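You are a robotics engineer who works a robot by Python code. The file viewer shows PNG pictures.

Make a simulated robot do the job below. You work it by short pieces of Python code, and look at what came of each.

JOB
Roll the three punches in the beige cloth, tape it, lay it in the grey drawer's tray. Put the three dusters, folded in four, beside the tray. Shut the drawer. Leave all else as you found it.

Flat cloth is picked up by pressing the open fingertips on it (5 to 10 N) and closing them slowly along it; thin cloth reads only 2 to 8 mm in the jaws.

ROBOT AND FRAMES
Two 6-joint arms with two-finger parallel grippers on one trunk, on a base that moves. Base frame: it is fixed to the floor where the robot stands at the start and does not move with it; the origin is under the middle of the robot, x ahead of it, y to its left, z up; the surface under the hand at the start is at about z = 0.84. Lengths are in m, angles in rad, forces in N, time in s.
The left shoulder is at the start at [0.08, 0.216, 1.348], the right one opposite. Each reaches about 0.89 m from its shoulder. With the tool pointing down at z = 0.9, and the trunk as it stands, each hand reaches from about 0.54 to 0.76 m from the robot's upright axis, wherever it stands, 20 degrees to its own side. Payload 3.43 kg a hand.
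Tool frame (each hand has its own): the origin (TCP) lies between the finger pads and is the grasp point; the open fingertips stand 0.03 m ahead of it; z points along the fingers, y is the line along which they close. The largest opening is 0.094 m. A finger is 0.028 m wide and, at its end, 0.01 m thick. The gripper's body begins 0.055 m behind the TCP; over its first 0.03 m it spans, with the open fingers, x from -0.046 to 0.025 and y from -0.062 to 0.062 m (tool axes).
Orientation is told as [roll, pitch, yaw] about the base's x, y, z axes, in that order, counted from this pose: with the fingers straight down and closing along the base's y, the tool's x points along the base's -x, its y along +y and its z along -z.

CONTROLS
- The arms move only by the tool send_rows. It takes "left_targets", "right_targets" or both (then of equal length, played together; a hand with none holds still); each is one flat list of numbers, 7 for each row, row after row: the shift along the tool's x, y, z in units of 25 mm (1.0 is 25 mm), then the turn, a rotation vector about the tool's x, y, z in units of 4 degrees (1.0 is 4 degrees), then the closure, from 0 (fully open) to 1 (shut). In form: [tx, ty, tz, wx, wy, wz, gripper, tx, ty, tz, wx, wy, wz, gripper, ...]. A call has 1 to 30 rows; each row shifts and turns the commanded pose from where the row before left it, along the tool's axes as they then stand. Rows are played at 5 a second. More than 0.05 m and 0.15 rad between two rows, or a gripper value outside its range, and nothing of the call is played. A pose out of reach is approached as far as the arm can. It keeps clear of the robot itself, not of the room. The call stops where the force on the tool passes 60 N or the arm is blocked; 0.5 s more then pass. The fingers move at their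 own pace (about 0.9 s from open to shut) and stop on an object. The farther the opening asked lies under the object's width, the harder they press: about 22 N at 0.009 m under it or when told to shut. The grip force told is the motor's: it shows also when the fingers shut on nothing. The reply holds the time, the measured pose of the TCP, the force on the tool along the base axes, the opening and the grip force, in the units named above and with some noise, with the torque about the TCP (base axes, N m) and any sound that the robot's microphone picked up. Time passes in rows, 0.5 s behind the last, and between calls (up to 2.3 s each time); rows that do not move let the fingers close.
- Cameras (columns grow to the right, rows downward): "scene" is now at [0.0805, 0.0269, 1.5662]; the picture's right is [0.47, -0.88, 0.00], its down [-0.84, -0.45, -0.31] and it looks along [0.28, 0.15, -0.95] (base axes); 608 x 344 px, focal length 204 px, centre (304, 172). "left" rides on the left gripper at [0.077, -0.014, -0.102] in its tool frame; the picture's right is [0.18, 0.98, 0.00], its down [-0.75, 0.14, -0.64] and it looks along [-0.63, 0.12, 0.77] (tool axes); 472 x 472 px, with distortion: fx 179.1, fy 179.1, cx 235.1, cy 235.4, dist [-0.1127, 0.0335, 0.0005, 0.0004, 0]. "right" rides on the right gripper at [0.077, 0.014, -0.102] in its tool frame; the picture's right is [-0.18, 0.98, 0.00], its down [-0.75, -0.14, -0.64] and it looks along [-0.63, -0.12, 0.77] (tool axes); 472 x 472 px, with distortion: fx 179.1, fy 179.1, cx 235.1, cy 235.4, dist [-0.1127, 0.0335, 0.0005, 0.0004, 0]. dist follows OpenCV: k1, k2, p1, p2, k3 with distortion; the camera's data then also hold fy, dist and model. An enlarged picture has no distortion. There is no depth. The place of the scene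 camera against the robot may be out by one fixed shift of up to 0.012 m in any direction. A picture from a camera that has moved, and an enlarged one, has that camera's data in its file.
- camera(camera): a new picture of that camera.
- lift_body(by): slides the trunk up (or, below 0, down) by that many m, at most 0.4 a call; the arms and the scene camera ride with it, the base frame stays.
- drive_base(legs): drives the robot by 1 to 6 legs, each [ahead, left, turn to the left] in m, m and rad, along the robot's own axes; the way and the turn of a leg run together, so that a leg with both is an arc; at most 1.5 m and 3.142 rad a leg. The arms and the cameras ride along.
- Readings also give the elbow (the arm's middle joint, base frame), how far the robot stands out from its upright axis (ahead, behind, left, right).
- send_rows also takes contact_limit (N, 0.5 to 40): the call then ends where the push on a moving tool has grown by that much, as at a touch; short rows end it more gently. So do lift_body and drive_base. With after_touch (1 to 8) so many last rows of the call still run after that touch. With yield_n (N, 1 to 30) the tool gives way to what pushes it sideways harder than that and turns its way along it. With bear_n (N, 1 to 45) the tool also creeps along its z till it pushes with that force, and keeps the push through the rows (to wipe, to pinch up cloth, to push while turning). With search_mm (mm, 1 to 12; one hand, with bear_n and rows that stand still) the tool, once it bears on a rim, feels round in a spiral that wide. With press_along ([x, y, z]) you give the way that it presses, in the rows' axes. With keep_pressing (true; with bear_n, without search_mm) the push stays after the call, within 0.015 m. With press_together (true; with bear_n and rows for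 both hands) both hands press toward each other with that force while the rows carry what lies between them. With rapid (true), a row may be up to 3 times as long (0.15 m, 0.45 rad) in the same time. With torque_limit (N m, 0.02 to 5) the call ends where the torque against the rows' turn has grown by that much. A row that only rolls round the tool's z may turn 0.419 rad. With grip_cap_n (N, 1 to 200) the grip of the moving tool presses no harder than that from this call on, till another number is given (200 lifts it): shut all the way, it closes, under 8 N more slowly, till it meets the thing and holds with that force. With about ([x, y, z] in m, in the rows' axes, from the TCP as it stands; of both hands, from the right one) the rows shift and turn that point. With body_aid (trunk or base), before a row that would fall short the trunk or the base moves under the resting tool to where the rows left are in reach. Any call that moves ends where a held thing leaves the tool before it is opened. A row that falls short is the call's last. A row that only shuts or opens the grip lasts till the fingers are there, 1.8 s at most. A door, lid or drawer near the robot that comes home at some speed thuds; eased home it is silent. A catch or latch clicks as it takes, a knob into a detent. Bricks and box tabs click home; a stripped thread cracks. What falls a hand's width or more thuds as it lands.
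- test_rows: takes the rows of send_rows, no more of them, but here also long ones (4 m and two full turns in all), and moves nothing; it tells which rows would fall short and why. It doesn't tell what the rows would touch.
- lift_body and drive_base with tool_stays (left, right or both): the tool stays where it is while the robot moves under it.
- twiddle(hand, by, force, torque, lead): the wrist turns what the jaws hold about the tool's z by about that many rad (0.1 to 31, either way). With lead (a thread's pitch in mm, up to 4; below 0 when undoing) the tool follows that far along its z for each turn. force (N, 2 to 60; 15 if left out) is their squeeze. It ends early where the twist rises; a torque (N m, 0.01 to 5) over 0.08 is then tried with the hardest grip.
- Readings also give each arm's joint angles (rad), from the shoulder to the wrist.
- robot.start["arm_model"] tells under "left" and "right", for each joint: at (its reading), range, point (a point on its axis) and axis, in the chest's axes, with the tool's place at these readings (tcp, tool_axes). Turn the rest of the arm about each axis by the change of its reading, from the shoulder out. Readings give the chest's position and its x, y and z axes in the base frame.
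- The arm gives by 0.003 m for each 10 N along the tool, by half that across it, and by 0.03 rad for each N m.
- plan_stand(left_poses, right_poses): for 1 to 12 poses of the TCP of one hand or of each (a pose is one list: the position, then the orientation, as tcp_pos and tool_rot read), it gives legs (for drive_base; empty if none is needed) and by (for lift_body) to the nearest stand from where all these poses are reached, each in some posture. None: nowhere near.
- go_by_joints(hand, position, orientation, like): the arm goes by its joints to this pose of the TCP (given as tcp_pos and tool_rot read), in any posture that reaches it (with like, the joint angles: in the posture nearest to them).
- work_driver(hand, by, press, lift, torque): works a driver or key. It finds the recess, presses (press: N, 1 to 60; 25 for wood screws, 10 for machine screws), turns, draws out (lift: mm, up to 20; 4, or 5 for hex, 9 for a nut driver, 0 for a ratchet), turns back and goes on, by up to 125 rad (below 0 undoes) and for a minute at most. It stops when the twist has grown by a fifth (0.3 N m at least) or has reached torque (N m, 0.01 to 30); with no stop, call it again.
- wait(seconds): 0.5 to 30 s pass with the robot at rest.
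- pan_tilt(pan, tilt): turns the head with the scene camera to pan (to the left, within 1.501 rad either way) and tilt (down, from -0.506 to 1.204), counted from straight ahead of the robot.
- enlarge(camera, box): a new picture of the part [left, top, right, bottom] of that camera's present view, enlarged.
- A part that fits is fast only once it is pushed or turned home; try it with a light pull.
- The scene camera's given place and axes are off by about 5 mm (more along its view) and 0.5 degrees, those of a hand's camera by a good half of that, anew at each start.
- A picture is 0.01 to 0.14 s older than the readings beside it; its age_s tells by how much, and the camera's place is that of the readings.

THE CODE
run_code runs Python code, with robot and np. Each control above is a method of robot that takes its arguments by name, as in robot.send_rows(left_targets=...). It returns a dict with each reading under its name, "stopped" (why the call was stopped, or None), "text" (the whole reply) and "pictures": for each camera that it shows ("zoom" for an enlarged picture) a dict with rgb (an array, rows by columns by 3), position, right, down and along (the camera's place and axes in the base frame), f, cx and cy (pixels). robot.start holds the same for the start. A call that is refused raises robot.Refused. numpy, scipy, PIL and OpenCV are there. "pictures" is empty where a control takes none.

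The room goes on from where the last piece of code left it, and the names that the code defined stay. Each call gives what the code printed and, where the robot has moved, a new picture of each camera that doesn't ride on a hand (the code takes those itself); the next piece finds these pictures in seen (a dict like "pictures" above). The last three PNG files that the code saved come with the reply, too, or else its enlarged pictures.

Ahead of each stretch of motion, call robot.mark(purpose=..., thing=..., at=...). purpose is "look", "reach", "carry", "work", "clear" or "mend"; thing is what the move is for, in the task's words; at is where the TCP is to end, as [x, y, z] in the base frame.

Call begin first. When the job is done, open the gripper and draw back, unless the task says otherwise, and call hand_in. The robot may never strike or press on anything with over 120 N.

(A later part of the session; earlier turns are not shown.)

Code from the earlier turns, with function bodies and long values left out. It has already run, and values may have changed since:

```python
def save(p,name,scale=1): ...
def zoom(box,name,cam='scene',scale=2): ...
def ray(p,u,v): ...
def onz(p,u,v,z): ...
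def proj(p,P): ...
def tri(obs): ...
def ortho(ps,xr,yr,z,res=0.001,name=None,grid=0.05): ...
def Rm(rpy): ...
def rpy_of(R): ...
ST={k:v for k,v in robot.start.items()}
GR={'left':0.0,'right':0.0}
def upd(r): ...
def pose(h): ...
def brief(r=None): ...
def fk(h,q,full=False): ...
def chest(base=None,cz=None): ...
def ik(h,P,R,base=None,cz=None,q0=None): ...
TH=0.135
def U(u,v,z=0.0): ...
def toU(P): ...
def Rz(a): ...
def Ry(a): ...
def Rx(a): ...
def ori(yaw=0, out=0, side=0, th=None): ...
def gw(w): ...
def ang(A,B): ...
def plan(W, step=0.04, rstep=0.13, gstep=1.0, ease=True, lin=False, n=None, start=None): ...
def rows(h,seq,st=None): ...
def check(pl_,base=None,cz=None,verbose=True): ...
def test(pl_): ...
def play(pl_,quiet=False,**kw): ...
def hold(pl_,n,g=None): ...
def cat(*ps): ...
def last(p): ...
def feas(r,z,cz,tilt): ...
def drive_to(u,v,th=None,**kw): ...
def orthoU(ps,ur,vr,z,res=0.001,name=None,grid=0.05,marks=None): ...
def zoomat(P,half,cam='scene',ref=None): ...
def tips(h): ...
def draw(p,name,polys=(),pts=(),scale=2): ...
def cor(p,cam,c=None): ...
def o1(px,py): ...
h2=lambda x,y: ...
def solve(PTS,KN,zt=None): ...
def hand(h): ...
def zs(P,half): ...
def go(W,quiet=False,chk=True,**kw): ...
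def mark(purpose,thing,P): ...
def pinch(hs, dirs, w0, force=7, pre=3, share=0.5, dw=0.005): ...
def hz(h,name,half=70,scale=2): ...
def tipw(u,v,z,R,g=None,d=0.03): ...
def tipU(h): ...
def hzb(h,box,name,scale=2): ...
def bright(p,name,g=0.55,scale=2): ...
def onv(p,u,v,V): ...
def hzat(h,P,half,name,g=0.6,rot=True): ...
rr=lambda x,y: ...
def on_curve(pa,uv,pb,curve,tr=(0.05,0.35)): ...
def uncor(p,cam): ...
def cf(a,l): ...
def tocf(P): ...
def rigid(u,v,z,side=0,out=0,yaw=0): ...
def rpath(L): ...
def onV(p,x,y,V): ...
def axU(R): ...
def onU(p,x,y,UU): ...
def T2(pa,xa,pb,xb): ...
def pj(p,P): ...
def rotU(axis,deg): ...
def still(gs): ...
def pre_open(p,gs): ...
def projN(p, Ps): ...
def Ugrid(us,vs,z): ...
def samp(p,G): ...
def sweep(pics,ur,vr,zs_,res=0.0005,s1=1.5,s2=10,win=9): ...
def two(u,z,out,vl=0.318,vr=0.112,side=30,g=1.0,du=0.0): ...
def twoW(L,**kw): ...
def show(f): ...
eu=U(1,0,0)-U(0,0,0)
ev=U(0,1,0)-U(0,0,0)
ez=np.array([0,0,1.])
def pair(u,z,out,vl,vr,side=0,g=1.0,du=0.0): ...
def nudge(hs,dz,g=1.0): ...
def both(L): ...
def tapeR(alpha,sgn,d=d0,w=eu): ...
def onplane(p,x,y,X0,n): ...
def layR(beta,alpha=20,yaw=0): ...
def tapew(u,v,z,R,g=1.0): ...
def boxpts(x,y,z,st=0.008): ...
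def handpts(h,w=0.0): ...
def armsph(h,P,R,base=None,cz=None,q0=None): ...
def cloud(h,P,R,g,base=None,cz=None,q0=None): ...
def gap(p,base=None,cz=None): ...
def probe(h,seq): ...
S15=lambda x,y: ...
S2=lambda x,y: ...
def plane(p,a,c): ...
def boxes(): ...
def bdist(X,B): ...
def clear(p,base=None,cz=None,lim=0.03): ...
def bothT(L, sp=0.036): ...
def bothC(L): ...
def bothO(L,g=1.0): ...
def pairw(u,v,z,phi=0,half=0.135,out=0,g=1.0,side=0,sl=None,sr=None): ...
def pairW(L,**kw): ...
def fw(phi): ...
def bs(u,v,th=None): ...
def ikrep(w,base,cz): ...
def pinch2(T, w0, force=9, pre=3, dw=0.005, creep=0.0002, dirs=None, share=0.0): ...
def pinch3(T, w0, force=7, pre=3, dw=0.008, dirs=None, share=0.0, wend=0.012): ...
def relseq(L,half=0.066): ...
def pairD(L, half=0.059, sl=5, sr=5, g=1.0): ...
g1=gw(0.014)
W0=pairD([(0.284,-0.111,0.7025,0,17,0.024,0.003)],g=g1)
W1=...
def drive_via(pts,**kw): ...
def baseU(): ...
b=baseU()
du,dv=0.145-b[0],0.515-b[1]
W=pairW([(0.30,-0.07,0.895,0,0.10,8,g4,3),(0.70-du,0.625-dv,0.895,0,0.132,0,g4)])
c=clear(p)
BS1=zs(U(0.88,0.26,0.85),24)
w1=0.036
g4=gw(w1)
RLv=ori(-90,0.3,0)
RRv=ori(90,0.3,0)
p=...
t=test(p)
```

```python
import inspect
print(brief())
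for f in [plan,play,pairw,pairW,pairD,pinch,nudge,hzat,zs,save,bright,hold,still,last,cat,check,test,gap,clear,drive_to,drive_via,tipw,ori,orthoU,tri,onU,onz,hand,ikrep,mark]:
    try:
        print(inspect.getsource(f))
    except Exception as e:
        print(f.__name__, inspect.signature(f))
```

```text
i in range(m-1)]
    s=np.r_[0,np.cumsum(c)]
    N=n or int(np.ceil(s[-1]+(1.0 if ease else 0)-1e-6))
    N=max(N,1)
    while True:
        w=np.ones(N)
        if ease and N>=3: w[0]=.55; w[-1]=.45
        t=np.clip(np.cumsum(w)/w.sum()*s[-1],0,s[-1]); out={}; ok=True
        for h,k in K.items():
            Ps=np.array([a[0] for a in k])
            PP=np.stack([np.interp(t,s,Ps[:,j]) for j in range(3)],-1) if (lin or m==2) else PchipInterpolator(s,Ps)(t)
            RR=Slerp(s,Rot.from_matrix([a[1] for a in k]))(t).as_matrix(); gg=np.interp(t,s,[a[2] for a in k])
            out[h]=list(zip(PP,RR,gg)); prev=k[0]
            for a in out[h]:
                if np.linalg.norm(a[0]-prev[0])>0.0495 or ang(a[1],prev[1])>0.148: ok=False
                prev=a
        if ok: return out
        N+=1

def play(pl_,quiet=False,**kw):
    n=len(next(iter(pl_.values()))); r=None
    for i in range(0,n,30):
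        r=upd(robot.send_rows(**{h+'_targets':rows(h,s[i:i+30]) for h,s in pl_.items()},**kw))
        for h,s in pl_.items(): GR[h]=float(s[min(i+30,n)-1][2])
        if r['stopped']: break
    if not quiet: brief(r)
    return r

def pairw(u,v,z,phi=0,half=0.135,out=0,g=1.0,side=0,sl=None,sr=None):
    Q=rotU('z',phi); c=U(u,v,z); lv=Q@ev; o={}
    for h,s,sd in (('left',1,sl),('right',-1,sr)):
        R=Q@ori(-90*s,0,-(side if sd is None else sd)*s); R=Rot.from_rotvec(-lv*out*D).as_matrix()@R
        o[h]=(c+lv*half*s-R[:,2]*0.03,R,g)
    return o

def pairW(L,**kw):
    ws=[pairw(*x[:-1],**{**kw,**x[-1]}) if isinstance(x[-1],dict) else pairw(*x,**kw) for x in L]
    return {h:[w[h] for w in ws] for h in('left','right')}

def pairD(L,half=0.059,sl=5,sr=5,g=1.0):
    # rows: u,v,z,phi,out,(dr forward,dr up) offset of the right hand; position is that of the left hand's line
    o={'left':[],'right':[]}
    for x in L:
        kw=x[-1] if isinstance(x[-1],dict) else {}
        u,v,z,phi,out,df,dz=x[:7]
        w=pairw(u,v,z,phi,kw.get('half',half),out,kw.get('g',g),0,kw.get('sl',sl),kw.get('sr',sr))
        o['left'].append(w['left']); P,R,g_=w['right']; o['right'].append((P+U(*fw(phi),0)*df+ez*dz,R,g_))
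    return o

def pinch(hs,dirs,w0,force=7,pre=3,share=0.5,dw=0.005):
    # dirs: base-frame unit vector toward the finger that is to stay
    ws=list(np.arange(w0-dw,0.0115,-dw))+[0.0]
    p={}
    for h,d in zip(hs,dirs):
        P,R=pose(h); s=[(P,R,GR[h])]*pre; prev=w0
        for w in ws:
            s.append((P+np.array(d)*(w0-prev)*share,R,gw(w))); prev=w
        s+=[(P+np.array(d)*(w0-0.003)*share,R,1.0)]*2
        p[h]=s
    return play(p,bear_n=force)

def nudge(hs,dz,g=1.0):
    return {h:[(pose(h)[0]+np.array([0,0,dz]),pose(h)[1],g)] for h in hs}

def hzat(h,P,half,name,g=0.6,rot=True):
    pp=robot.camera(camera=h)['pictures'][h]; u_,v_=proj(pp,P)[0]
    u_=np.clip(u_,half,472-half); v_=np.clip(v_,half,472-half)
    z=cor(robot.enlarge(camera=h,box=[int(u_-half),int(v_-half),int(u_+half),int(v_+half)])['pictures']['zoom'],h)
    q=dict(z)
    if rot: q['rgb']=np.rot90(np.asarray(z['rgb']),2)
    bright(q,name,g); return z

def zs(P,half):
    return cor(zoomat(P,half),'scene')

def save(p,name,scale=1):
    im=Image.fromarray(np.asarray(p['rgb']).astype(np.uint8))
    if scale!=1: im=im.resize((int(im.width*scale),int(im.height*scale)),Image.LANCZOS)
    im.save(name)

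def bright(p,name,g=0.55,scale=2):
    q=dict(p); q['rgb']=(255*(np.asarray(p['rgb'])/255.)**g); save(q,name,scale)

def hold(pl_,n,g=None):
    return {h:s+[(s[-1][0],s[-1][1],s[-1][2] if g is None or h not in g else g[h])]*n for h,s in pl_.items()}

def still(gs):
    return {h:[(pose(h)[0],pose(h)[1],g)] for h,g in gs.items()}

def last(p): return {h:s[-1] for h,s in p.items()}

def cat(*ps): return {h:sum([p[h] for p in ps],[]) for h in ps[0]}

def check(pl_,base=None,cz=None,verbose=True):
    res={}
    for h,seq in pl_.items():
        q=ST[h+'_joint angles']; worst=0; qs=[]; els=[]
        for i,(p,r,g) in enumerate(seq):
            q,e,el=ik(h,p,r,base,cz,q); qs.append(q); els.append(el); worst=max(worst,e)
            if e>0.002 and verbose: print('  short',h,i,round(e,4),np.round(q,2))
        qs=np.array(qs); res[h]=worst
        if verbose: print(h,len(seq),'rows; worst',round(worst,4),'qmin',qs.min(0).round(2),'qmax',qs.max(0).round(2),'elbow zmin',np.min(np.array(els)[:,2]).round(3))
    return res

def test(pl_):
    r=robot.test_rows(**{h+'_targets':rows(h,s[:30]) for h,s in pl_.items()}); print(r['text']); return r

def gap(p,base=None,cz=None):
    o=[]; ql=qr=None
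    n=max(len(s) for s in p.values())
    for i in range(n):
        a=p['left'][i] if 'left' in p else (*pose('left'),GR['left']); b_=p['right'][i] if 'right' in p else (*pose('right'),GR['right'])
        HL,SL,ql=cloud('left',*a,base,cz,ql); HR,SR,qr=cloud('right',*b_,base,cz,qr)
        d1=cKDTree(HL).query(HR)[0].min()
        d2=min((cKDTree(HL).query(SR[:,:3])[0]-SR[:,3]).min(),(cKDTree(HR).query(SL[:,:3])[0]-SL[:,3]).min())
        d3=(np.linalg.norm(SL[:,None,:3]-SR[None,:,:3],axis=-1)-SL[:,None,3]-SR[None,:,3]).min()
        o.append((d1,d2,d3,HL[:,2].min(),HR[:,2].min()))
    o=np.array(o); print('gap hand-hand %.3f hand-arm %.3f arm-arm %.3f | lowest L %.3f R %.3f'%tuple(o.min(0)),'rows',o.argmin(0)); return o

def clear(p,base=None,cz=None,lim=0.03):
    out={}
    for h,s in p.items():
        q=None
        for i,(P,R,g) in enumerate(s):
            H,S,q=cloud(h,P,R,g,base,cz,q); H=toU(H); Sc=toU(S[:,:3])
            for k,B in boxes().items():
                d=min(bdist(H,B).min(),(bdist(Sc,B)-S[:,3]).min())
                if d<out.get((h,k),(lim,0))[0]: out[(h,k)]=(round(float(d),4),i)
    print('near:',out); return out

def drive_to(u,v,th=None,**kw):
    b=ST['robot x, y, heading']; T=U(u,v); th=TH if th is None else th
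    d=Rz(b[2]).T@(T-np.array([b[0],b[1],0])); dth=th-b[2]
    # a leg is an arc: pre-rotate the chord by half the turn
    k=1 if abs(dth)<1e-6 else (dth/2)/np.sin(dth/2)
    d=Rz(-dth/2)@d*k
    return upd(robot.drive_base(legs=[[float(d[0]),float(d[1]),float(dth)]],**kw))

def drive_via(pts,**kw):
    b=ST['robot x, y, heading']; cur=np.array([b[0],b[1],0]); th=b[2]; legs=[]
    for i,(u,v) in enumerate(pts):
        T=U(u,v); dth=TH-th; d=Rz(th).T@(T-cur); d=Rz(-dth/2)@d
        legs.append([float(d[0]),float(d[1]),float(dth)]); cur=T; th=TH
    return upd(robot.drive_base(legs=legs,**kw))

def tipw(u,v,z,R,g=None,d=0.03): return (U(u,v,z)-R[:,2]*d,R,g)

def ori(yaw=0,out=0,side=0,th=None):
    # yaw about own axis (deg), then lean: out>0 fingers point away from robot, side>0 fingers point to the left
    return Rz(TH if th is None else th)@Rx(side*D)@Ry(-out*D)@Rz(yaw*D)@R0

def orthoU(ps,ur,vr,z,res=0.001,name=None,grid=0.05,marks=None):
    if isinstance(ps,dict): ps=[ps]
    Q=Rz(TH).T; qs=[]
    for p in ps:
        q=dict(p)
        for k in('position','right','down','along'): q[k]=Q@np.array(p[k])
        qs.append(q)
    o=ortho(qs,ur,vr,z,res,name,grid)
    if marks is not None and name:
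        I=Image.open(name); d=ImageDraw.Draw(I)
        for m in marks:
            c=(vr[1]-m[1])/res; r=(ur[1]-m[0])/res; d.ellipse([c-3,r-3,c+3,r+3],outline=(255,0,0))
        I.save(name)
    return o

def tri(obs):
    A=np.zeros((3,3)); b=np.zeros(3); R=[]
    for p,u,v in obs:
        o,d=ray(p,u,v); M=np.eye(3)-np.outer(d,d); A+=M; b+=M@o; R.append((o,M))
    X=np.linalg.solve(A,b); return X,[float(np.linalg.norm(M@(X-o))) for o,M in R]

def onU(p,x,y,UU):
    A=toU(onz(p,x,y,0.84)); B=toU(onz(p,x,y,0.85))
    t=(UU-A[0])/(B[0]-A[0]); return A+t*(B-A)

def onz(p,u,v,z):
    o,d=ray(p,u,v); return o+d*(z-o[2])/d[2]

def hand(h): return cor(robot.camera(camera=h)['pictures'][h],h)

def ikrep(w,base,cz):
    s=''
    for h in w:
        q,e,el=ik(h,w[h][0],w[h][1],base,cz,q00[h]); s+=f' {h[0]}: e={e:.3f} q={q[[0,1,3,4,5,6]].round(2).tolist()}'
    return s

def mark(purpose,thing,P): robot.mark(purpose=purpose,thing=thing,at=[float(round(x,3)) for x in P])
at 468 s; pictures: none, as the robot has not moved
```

```python
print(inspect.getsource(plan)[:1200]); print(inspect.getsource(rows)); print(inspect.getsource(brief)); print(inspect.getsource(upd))
for h in('left','right'): print(h,tipU(h),GR[h])
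print(baseU())
ps=zs(U(0.8,0.5,0.84),110); save(ps,'s.png',1.5)
hzat('left',U(*tipU('left')),70,'hl.png'); hzat('right',U(*tipU('right')),70,'hr.png')
```

```text
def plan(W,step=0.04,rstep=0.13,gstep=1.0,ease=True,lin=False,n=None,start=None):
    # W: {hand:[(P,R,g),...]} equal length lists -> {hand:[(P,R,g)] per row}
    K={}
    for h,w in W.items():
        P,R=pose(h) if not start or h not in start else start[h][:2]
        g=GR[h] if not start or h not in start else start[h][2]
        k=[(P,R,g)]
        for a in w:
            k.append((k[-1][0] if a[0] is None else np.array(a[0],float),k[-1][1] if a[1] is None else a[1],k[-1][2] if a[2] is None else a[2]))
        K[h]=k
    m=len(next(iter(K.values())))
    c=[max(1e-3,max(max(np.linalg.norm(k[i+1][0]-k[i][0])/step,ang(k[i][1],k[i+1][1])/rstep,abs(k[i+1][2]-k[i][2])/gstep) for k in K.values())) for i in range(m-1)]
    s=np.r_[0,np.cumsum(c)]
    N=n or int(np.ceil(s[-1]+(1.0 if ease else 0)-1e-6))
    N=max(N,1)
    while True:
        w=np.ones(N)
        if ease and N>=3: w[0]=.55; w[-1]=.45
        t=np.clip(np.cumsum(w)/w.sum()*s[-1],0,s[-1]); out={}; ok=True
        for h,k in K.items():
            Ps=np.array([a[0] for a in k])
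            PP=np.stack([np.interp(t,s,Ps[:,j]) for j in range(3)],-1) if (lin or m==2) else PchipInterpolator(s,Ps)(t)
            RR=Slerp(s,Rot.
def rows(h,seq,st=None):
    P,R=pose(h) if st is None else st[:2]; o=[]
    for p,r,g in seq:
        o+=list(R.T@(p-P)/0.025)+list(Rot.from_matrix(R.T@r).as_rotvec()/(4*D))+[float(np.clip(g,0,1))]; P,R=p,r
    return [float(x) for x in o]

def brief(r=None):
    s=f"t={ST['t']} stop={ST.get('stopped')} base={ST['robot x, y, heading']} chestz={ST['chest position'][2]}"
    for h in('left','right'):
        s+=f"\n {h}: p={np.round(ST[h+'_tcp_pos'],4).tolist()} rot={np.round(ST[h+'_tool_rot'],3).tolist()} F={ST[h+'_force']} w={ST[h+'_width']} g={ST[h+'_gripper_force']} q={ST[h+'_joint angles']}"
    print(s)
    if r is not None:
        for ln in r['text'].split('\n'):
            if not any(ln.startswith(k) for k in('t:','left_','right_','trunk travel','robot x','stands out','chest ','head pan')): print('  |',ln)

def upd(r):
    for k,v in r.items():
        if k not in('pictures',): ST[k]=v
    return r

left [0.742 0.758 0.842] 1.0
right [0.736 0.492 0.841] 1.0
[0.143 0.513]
at 468 s; pictures: s.png, hl.png, hr.png
```

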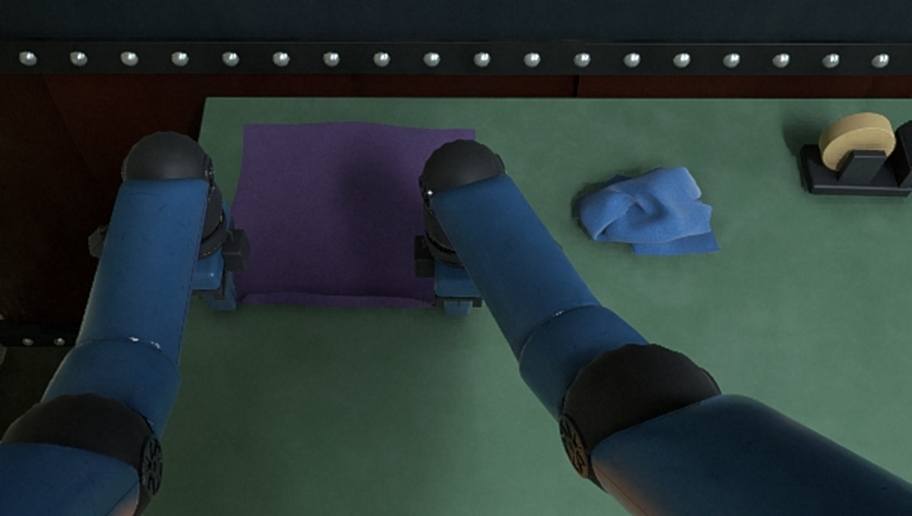

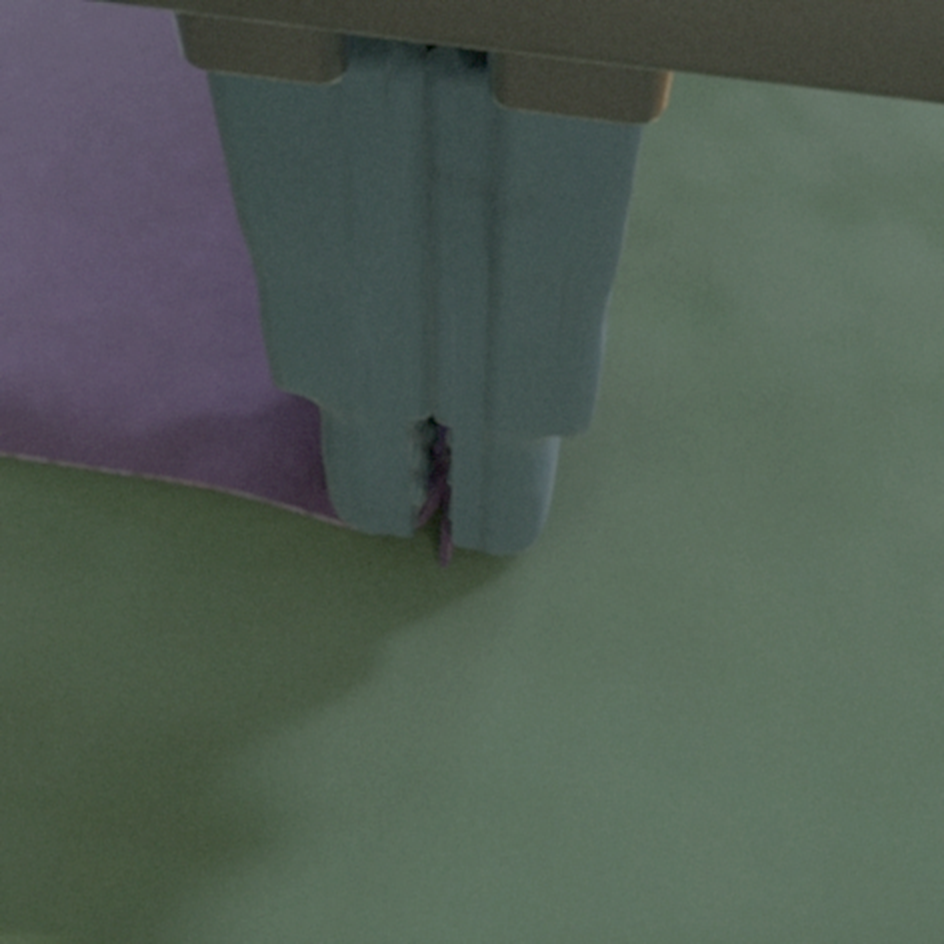

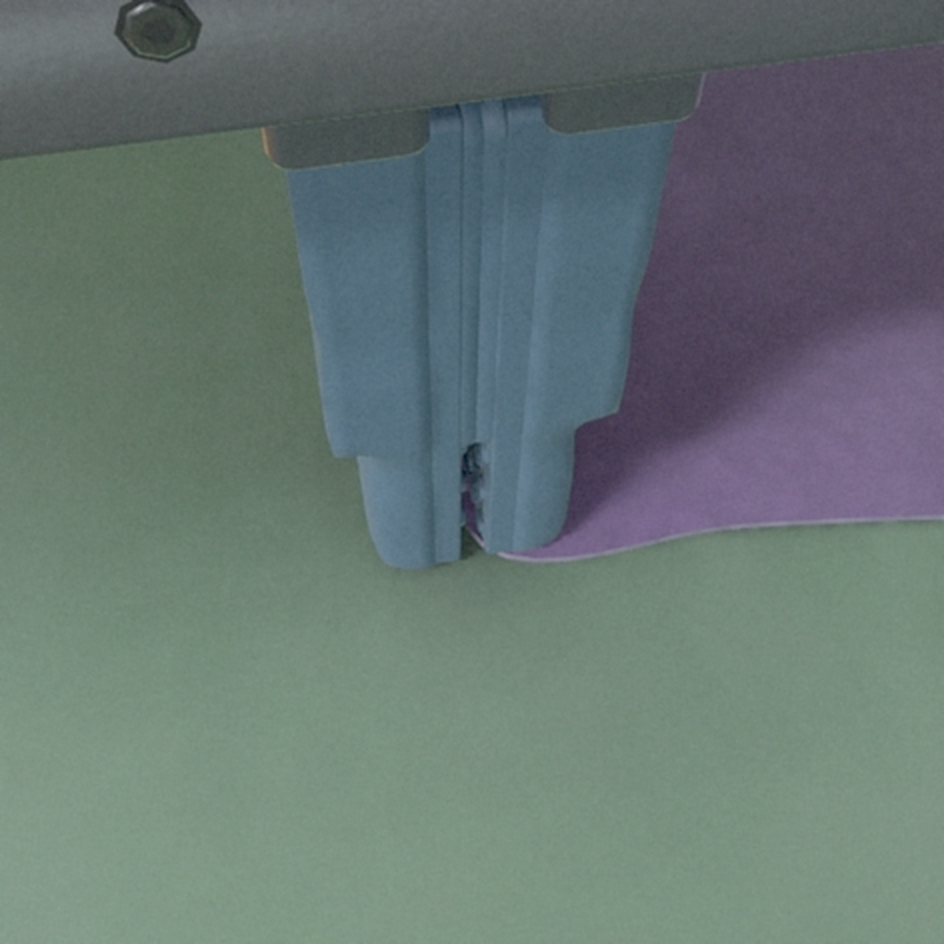

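```python
mark('work','purple duster',pose('left')[0]+ez*0.004)
PL,RLc=pose('left'); PR,RRc=pose('right')
p={'left':[(PL+ez*0.0055,RLc,1.0),(PL+ez*0.0055,RLc,gw(0.012)),(PL+ez*0.0055,RLc,1.0),(PL+ez*0.0055,RLc,1.0),(PL+ez*0.0055,RLc,1.0)],
   'right':[(PR+ez*0.0055,RRc,1.0)]*5}
r=play(p)
for h in('left','right'): print(h,tipU(h))
hzat('left',U(*tipU('left')),70,'hl.png'); hzat('right',U(*tipU('right')),70,'hr.png')
```

```text
t=473.9 stop=None base=[0.073, 0.5277, 0.132] chestz=1.4611
 left: p=[0.6331, 0.8512, 0.8743] rot=[0.009, -0.002, -1.436] F=[1.1, -0.4, 1.0] w=0.0044 g=3.9 q=[0.052, 0.499, 0.0, 0.93, 0.002, -1.421, -1.625]
 right: p=[0.6629, 0.5848, 0.8724] rot=[-0.007, 0.002, 1.707] F=[-1.1, -0.5, -1.0] w=0.002 g=21.7 q=[-0.358, 0.628, 0.0, 0.7, -0.003, -1.321, -1.211]
  | left joints allow a turn about the tool's z of: [1.396, -4.538]
  | right joints allow a turn about the tool's z of: [4.189, -1.745]
left [0.742 0.758 0.844]
right [0.736 0.49  0.842]
at 474 s; pictures: scene, hl.png, hr.png
```

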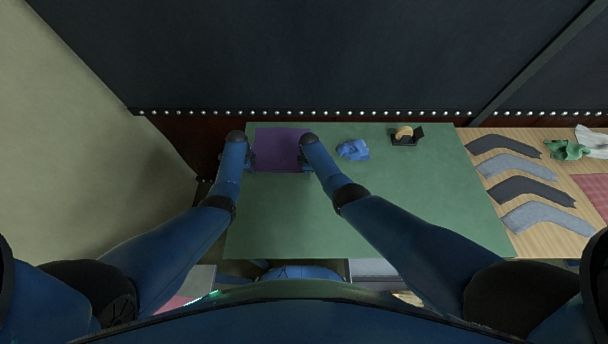

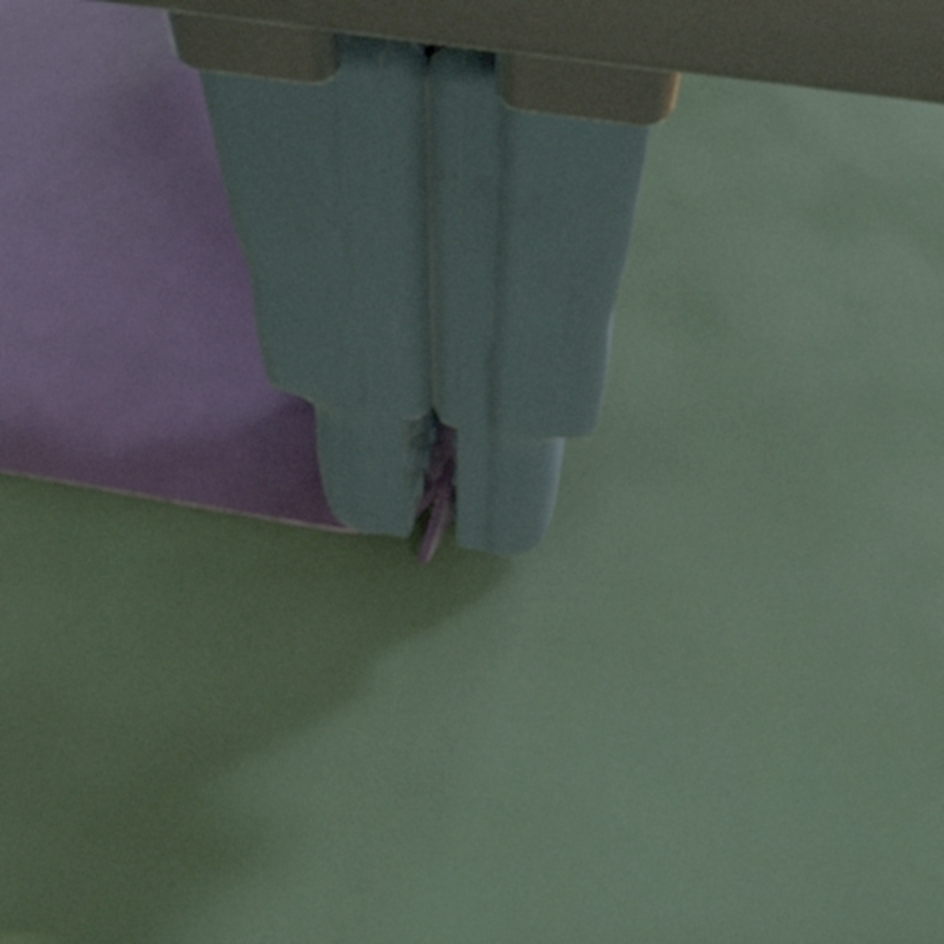

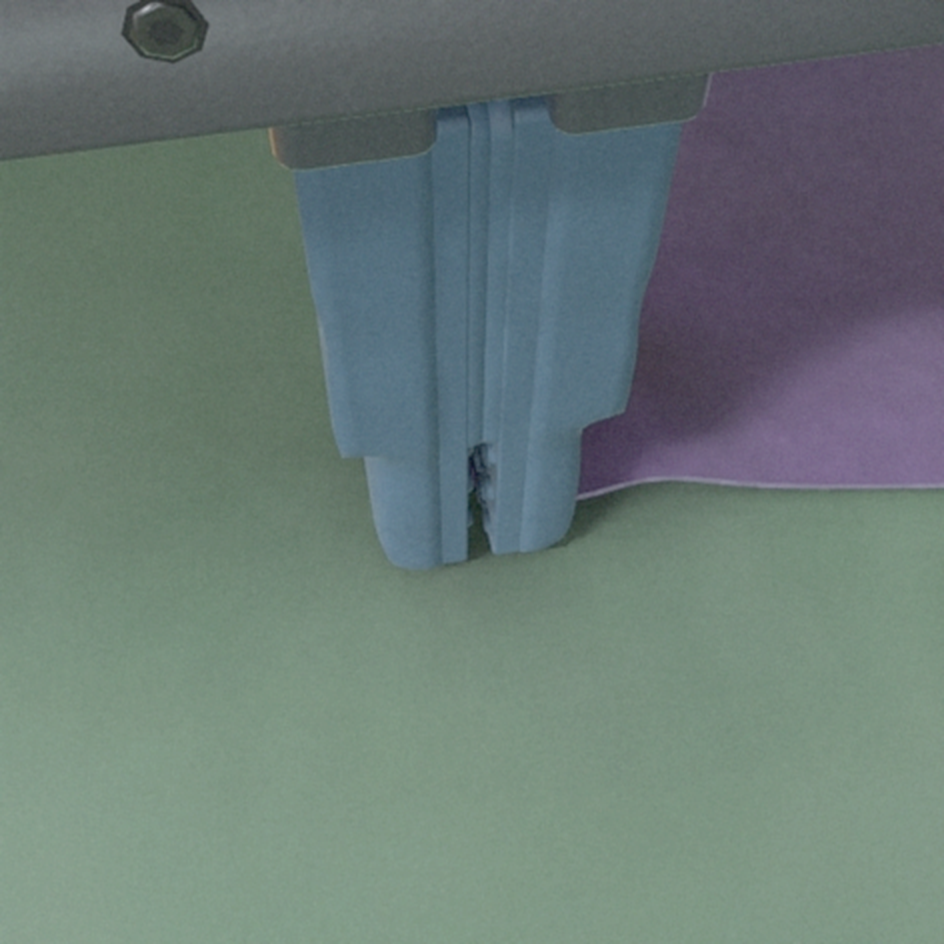

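```python
r=upd(robot.camera(camera='scene')); brief()
ps=zs(U(0.76,0.62,0.84),55); bright(ps,'s.png',0.7,1.5)
hzat('left',U(*tipU('left')),36,'hl.png',0.5); hzat('right',U(*tipU('right')),36,'hr.png',0.5)
```

```text
t=473.9 stop=None base=[0.073, 0.5277, 0.132] chestz=1.4611
 left: p=[0.6331, 0.8512, 0.8743] rot=[0.009, -0.002, -1.436] F=[1.1, -0.4, 1.0] w=0.0044 g=3.9 q=[0.052, 0.499, 0.0, 0.93, 0.002, -1.421, -1.625]
 right: p=[0.6629, 0.5848, 0.8724] rot=[-0.007, 0.002, 1.707] F=[-1.1, -0.5, -1.0] w=0.002 g=21.7 q=[-0.358, 0.628, 0.0, 0.7, -0.003, -1.321, -1.211]
at 474 s; pictures: s.png, hl.png, hr.png
```

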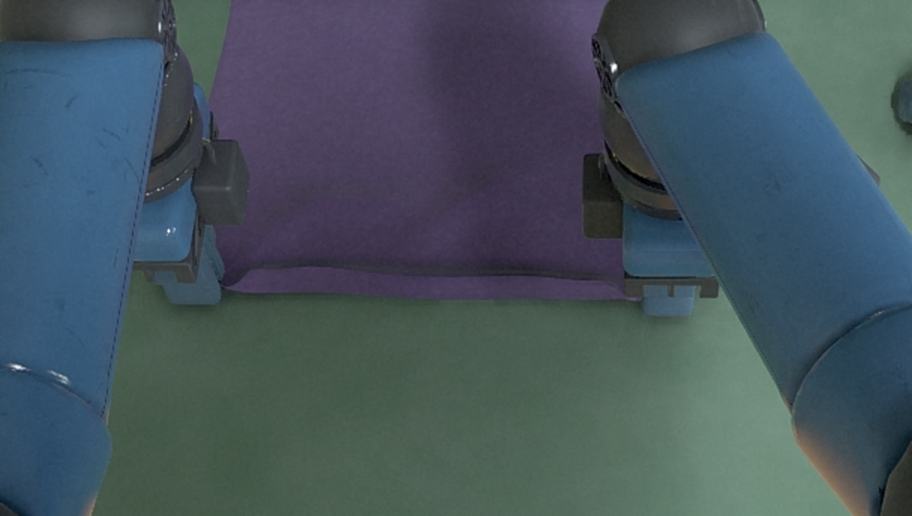

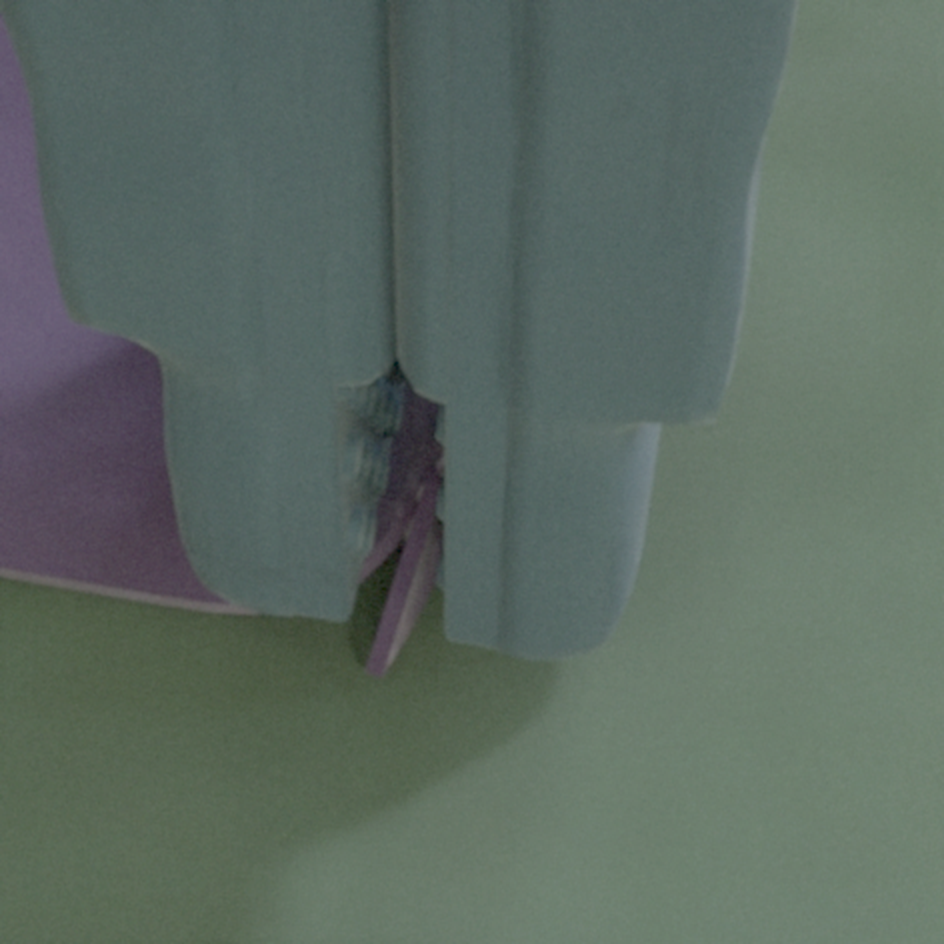

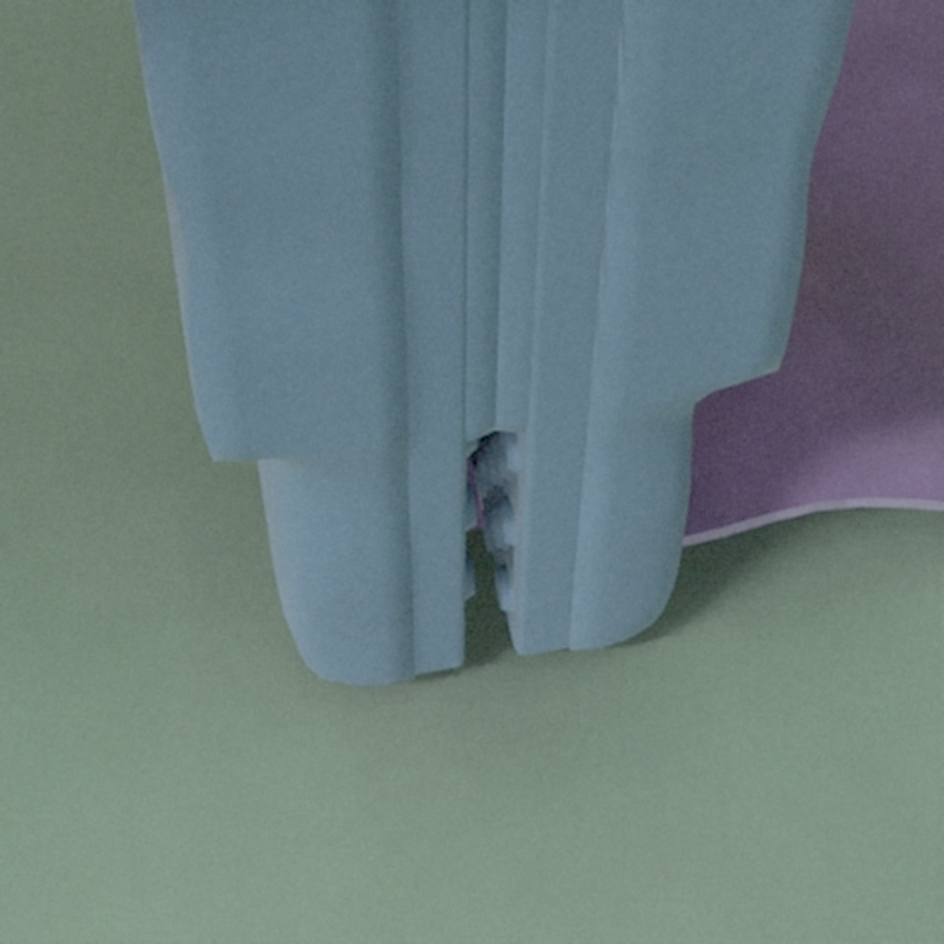

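```python
PL,RLc=pose('left'); PR,RRc=pose('right')
mark('work','purple duster',PL+ez*0.02)
p=plan({'left':[(PL+ez*0.02-ev*0.002+eu*0.003,RLc,1.0)],'right':[(PR+ez*0.022+ev*0.004+eu*0.005,RRc,1.0)]},n=3)
r=play(hold(p,1),grip_cap_n=200)
for h in('left','right'): print(h,tipU(h))
ps=zs(U(0.76,0.62,0.84),55); bright(ps,'s.png',0.7,1.5)
hzat('left',U(*tipU('left')),60,'hl.png',0.5); hzat('right',U(*tipU('right')),60,'hr.png',0.5)
```

```text
t=475.3 stop=None base=[0.073, 0.5277, 0.132] chestz=1.4611
 left: p=[0.6363, 0.8494, 0.8935] rot=[0.007, -0.002, -1.436] F=[-0.8, 2.2, -0.7] w=0.0028 g=21.8 q=[0.047, 0.494, 0.0, 1.002, 0.002, -1.489, -1.621]
 right: p=[0.6675, 0.5897, 0.8939] rot=[-0.007, 0.002, 1.707] F=[-2.2, 0.2, -1.9] w=0.002 g=21.7 q=[-0.363, 0.623, 0.0, 0.78, -0.005, -1.396, -1.206]
  | left joints allow a turn about the tool's z of: [1.396, -4.538]
  | right joints allow a turn about the tool's z of: [4.189, -1.745]
left [0.745 0.756 0.864]
right [0.741 0.494 0.864]
at 475 s; pictures: scene, s.png, hl.png, hr.png
```

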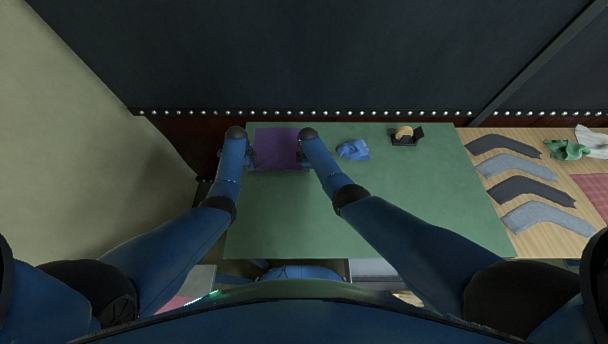

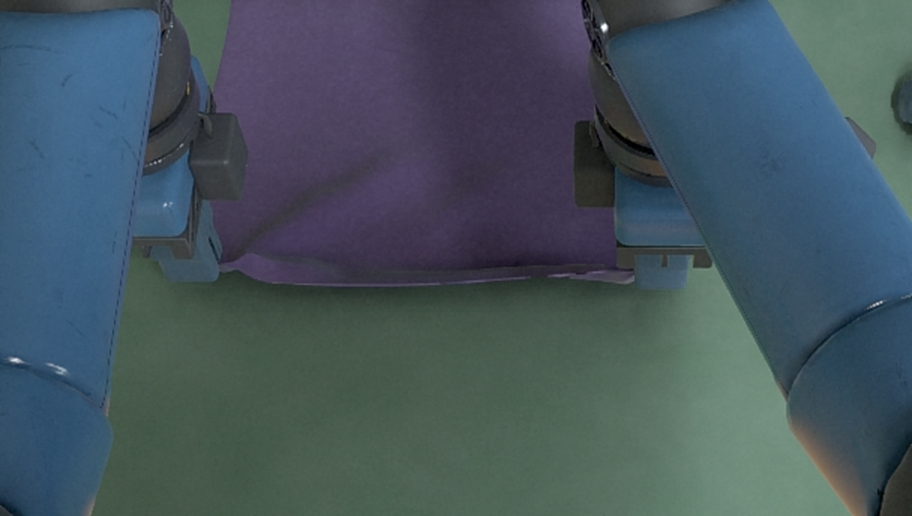

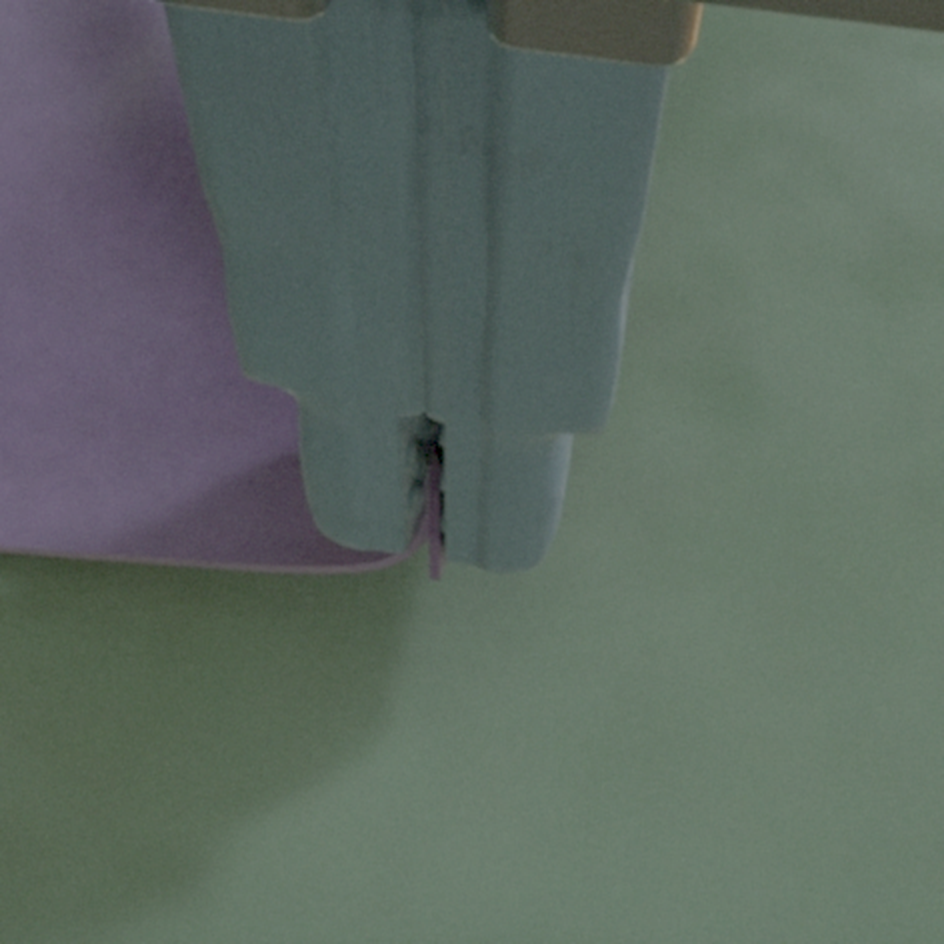

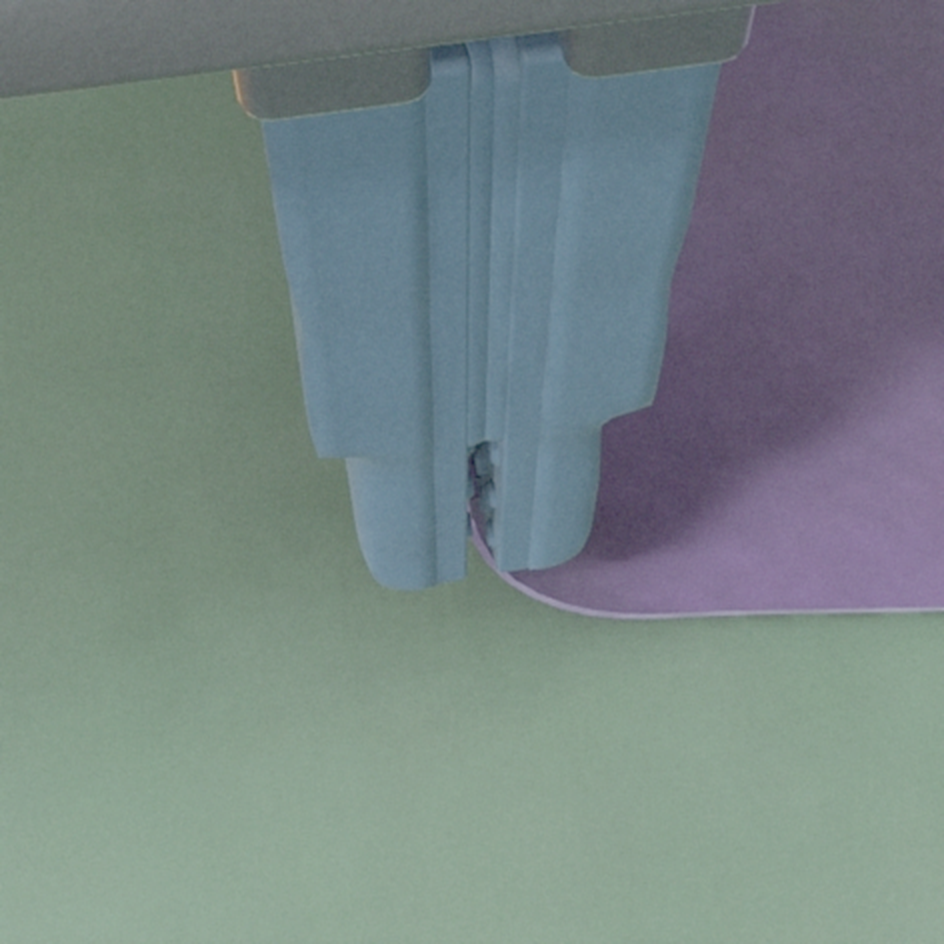

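```python
HP=0.1305
L=[(0.737,0.623,0.925,3,HP,5),(0.665,0.585,0.972,27,HP,11),(0.59,0.512,0.975,47,HP,11),(0.505,0.405,0.96,50,HP,9)]
p=plan(pairW(L),step=0.035,rstep=0.11)
check(p); t=test(p); gap(p); clear(p)
# later fold poses
for L2 in ([(0.56,0.47,0.98,50,HP,10),(0.62,0.54,0.92,50,HP,14),(0.645,0.57,0.855,50,HP,16),(0.675,0.605,0.85,50,HP,24)],):
    p2=plan(pairW(L2),start=last(p)); check(p2); gap(p2)
```

```text
short left 12 0.0032 [-0.79 -0.15  0.    2.17 -0.2  -2.01 -0.03]
  short left 13 0.0046 [-0.89 -0.14  0.    2.14 -0.19 -2.01  0.1 ]
  short left 14 0.0051 [-0.99 -0.12  0.    2.1  -0.17 -2.01  0.22]
  short left 15 0.005 [-1.04 -0.1   0.    2.08 -0.16 -2.01  0.27]
left 16 rows; worst 0.0051 qmin [-1.04 -0.15  0.    1.12 -0.21 -2.01 -1.61] qmax [ 0.06  0.46  0.    2.17  0.   -1.55  0.27] elbow zmin 1.097
right 16 rows; worst 0.0 qmin [-0.37  0.04  0.    0.88 -0.02 -1.87 -2.41] qmax [ 0.01  0.6   0.    1.93  0.13 -1.46 -1.22] elbow zmin 1.101
left hand would fall short: row 13 (row 13: joint 5 at its end (1 is at the shoulder); short by 0.012 m and 0.017 rad; no clear posture reaches the last pose from here; it does with the base -0.071 m ahead and -0.071 to the left; it does with the tool turned by [-0.227, 0.14, 0.0] rad about the base axes; with body_aid the robot looks for a place from which the rows are in reach)
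gap hand-hand 0.167 hand-arm 0.070 arm-arm 0.083 | lowest L 0.884 R 0.885 rows [ 4 15 15  0  0]
near: {}
  short left 0 0.0088 [-0.97 -0.12  0.    2.13 -0.17 -2.01  0.2 ]
  short left 1 0.0101 [-0.85 -0.14  0.    2.17 -0.19 -2.01  0.07]
  short left 2 0.0064 [-0.74 -0.14  0.    2.17 -0.2  -2.01 -0.05]
left 9 rows; worst 0.0101 qmin [-0.97 -0.15  0.    1.71 -0.4  -2.01 -0.31] qmax [-0.37 -0.12  0.    2.17 -0.17 -1.45  0.2 ] elbow zmin 1.097
right 9 rows; worst 0.0 qmin [-0.3   0.09  0.    0.86  0.12 -1.89 -2.36] qmax [-0.04  0.51  0.    1.91  0.26 -1.03 -2.19] elbow zmin 1.103
gap hand-hand 0.169 hand-arm 0.078 arm-arm 0.094 | lowest L 0.846 R 0.846 rows [3 0 0 8 8]
at 475 s; pictures: scene
```

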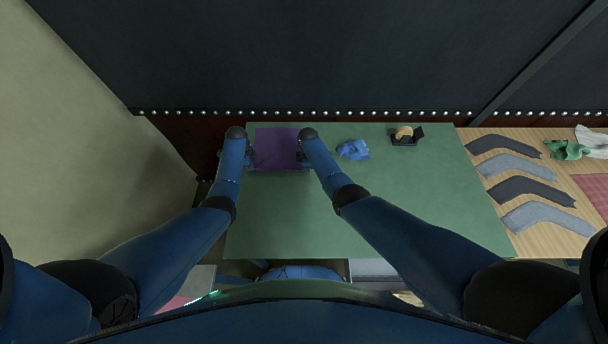

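```python
L=[(0.737,0.623,0.92,3,HP,5),(0.665,0.585,0.955,27,HP,10,{'sl':2}),(0.59,0.512,0.955,47,HP,12,{'sl':7}),(0.505,0.405,0.945,50,HP,10,{'sl':9})]
p=plan(pairW(L),step=0.035,rstep=0.11)
check(p); t=test(p); gap(p); clear(p)
L2=[(0.56,0.47,0.968,50,HP,13,{'sl':12}),(0.62,0.54,0.92,50,HP,14,{'sl':4}),(0.645,0.57,0.855,50,HP,16),(0.675,0.605,0.85,50,HP,24)]
p2=plan(pairW(L2),start=last(p)); check(p2); gap(p2)
```

```text
left 16 rows; worst 0.0 qmin [-1.09 -0.25  0.    1.12 -0.23 -1.84 -1.61] qmax [ 0.06  0.46  0.    2.19  0.   -1.55  0.31] elbow zmin 1.097
right 16 rows; worst 0.0 qmin [-0.37  0.02  0.    0.89 -0.02 -1.82 -2.42] qmax [ 0.02  0.6   0.    1.9   0.14 -1.46 -1.22] elbow zmin 1.1
left hand would fall short: row 16 (row 16: the arm would meet the robot's body; short by 0.007 m and 0.0 rad; no clear posture reaches the last pose from here; it does with the base -0.1 m ahead and 0.0 to the left; it does with the tool turned by [-0.209, 0.14, -0.035] rad about the base axes; with body_aid the robot looks for a place from which the rows are in reach)
gap hand-hand 0.168 hand-arm 0.085 arm-arm 0.097 | lowest L 0.884 R 0.885 rows [ 3 15 15  0  0]
near: {}
left 9 rows; worst 0.0 qmin [-1.03 -0.26  0.    1.71 -0.4  -1.84 -0.31] qmax [-0.37 -0.12  0.    2.23 -0.23 -1.45  0.24] elbow zmin 1.097
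right 9 rows; worst 0.0 qmin [-0.3   0.06  0.    0.86  0.14 -1.83 -2.38] qmax [-0.02  0.51  0.    1.89  0.26 -1.03 -2.19] elbow zmin 1.102
gap hand-hand 0.169 hand-arm 0.095 arm-arm 0.110 | lowest L 0.846 R 0.846 rows [7 0 0 8 8]
at 475 s; pictures: scene
```

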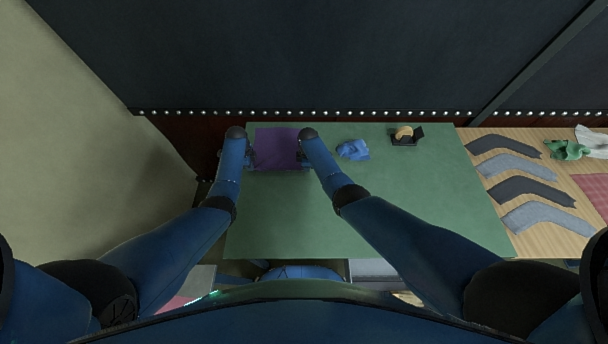

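```python
L=[(0.737,0.623,0.92,3,HP,5),(0.668,0.583,0.955,27,HP,10,{'sl':2}),(0.60,0.505,0.957,46,HP,12,{'sl':7}),(0.52,0.40,0.95,49,HP,10,{'sl':8})]
p=plan(pairW(L),step=0.03,rstep=0.10)
t=test(p)
if 'every row' in t['text']:
    mark('work','purple duster',p['left'][-1][0]); r=play(p)
    ps=zs(U(0.62,0.5,0.86),90); bright(ps,'s.png',0.7,1.5)
    pl=hand('left'); pr=hand('right'); bright(pl,'hl.png',0.6); bright(pr,'hr.png',0.6)
```

```text
every row is in reach
t=479.5 stop=None base=[0.073, 0.5277, 0.132] chestz=1.4611
 left: p=[0.3466, 0.5367, 0.9781] rot=[0.182, -0.133, -0.609] F=[1.7, 1.0, -1.3] w=0.0024 g=22.3 q=[-1.054, -0.145, 0.0, 2.087, -0.223, -1.864, 0.248]
 right: p=[0.5668, 0.3898, 0.979] rot=[-0.178, 0.002, 2.562] F=[-0.7, -0.3, -1.0] w=0.0016 g=22.2 q=[0.047, 0.047, 0.0, 1.892, 0.143, -1.824, -2.429]
  | left joints allow a turn about the tool's z of: [3.142, -2.618]
  | right joints allow a turn about the tool's z of: [5.411, -0.524]
at 480 s; pictures: scene, s.png, hl.png, hr.png
```

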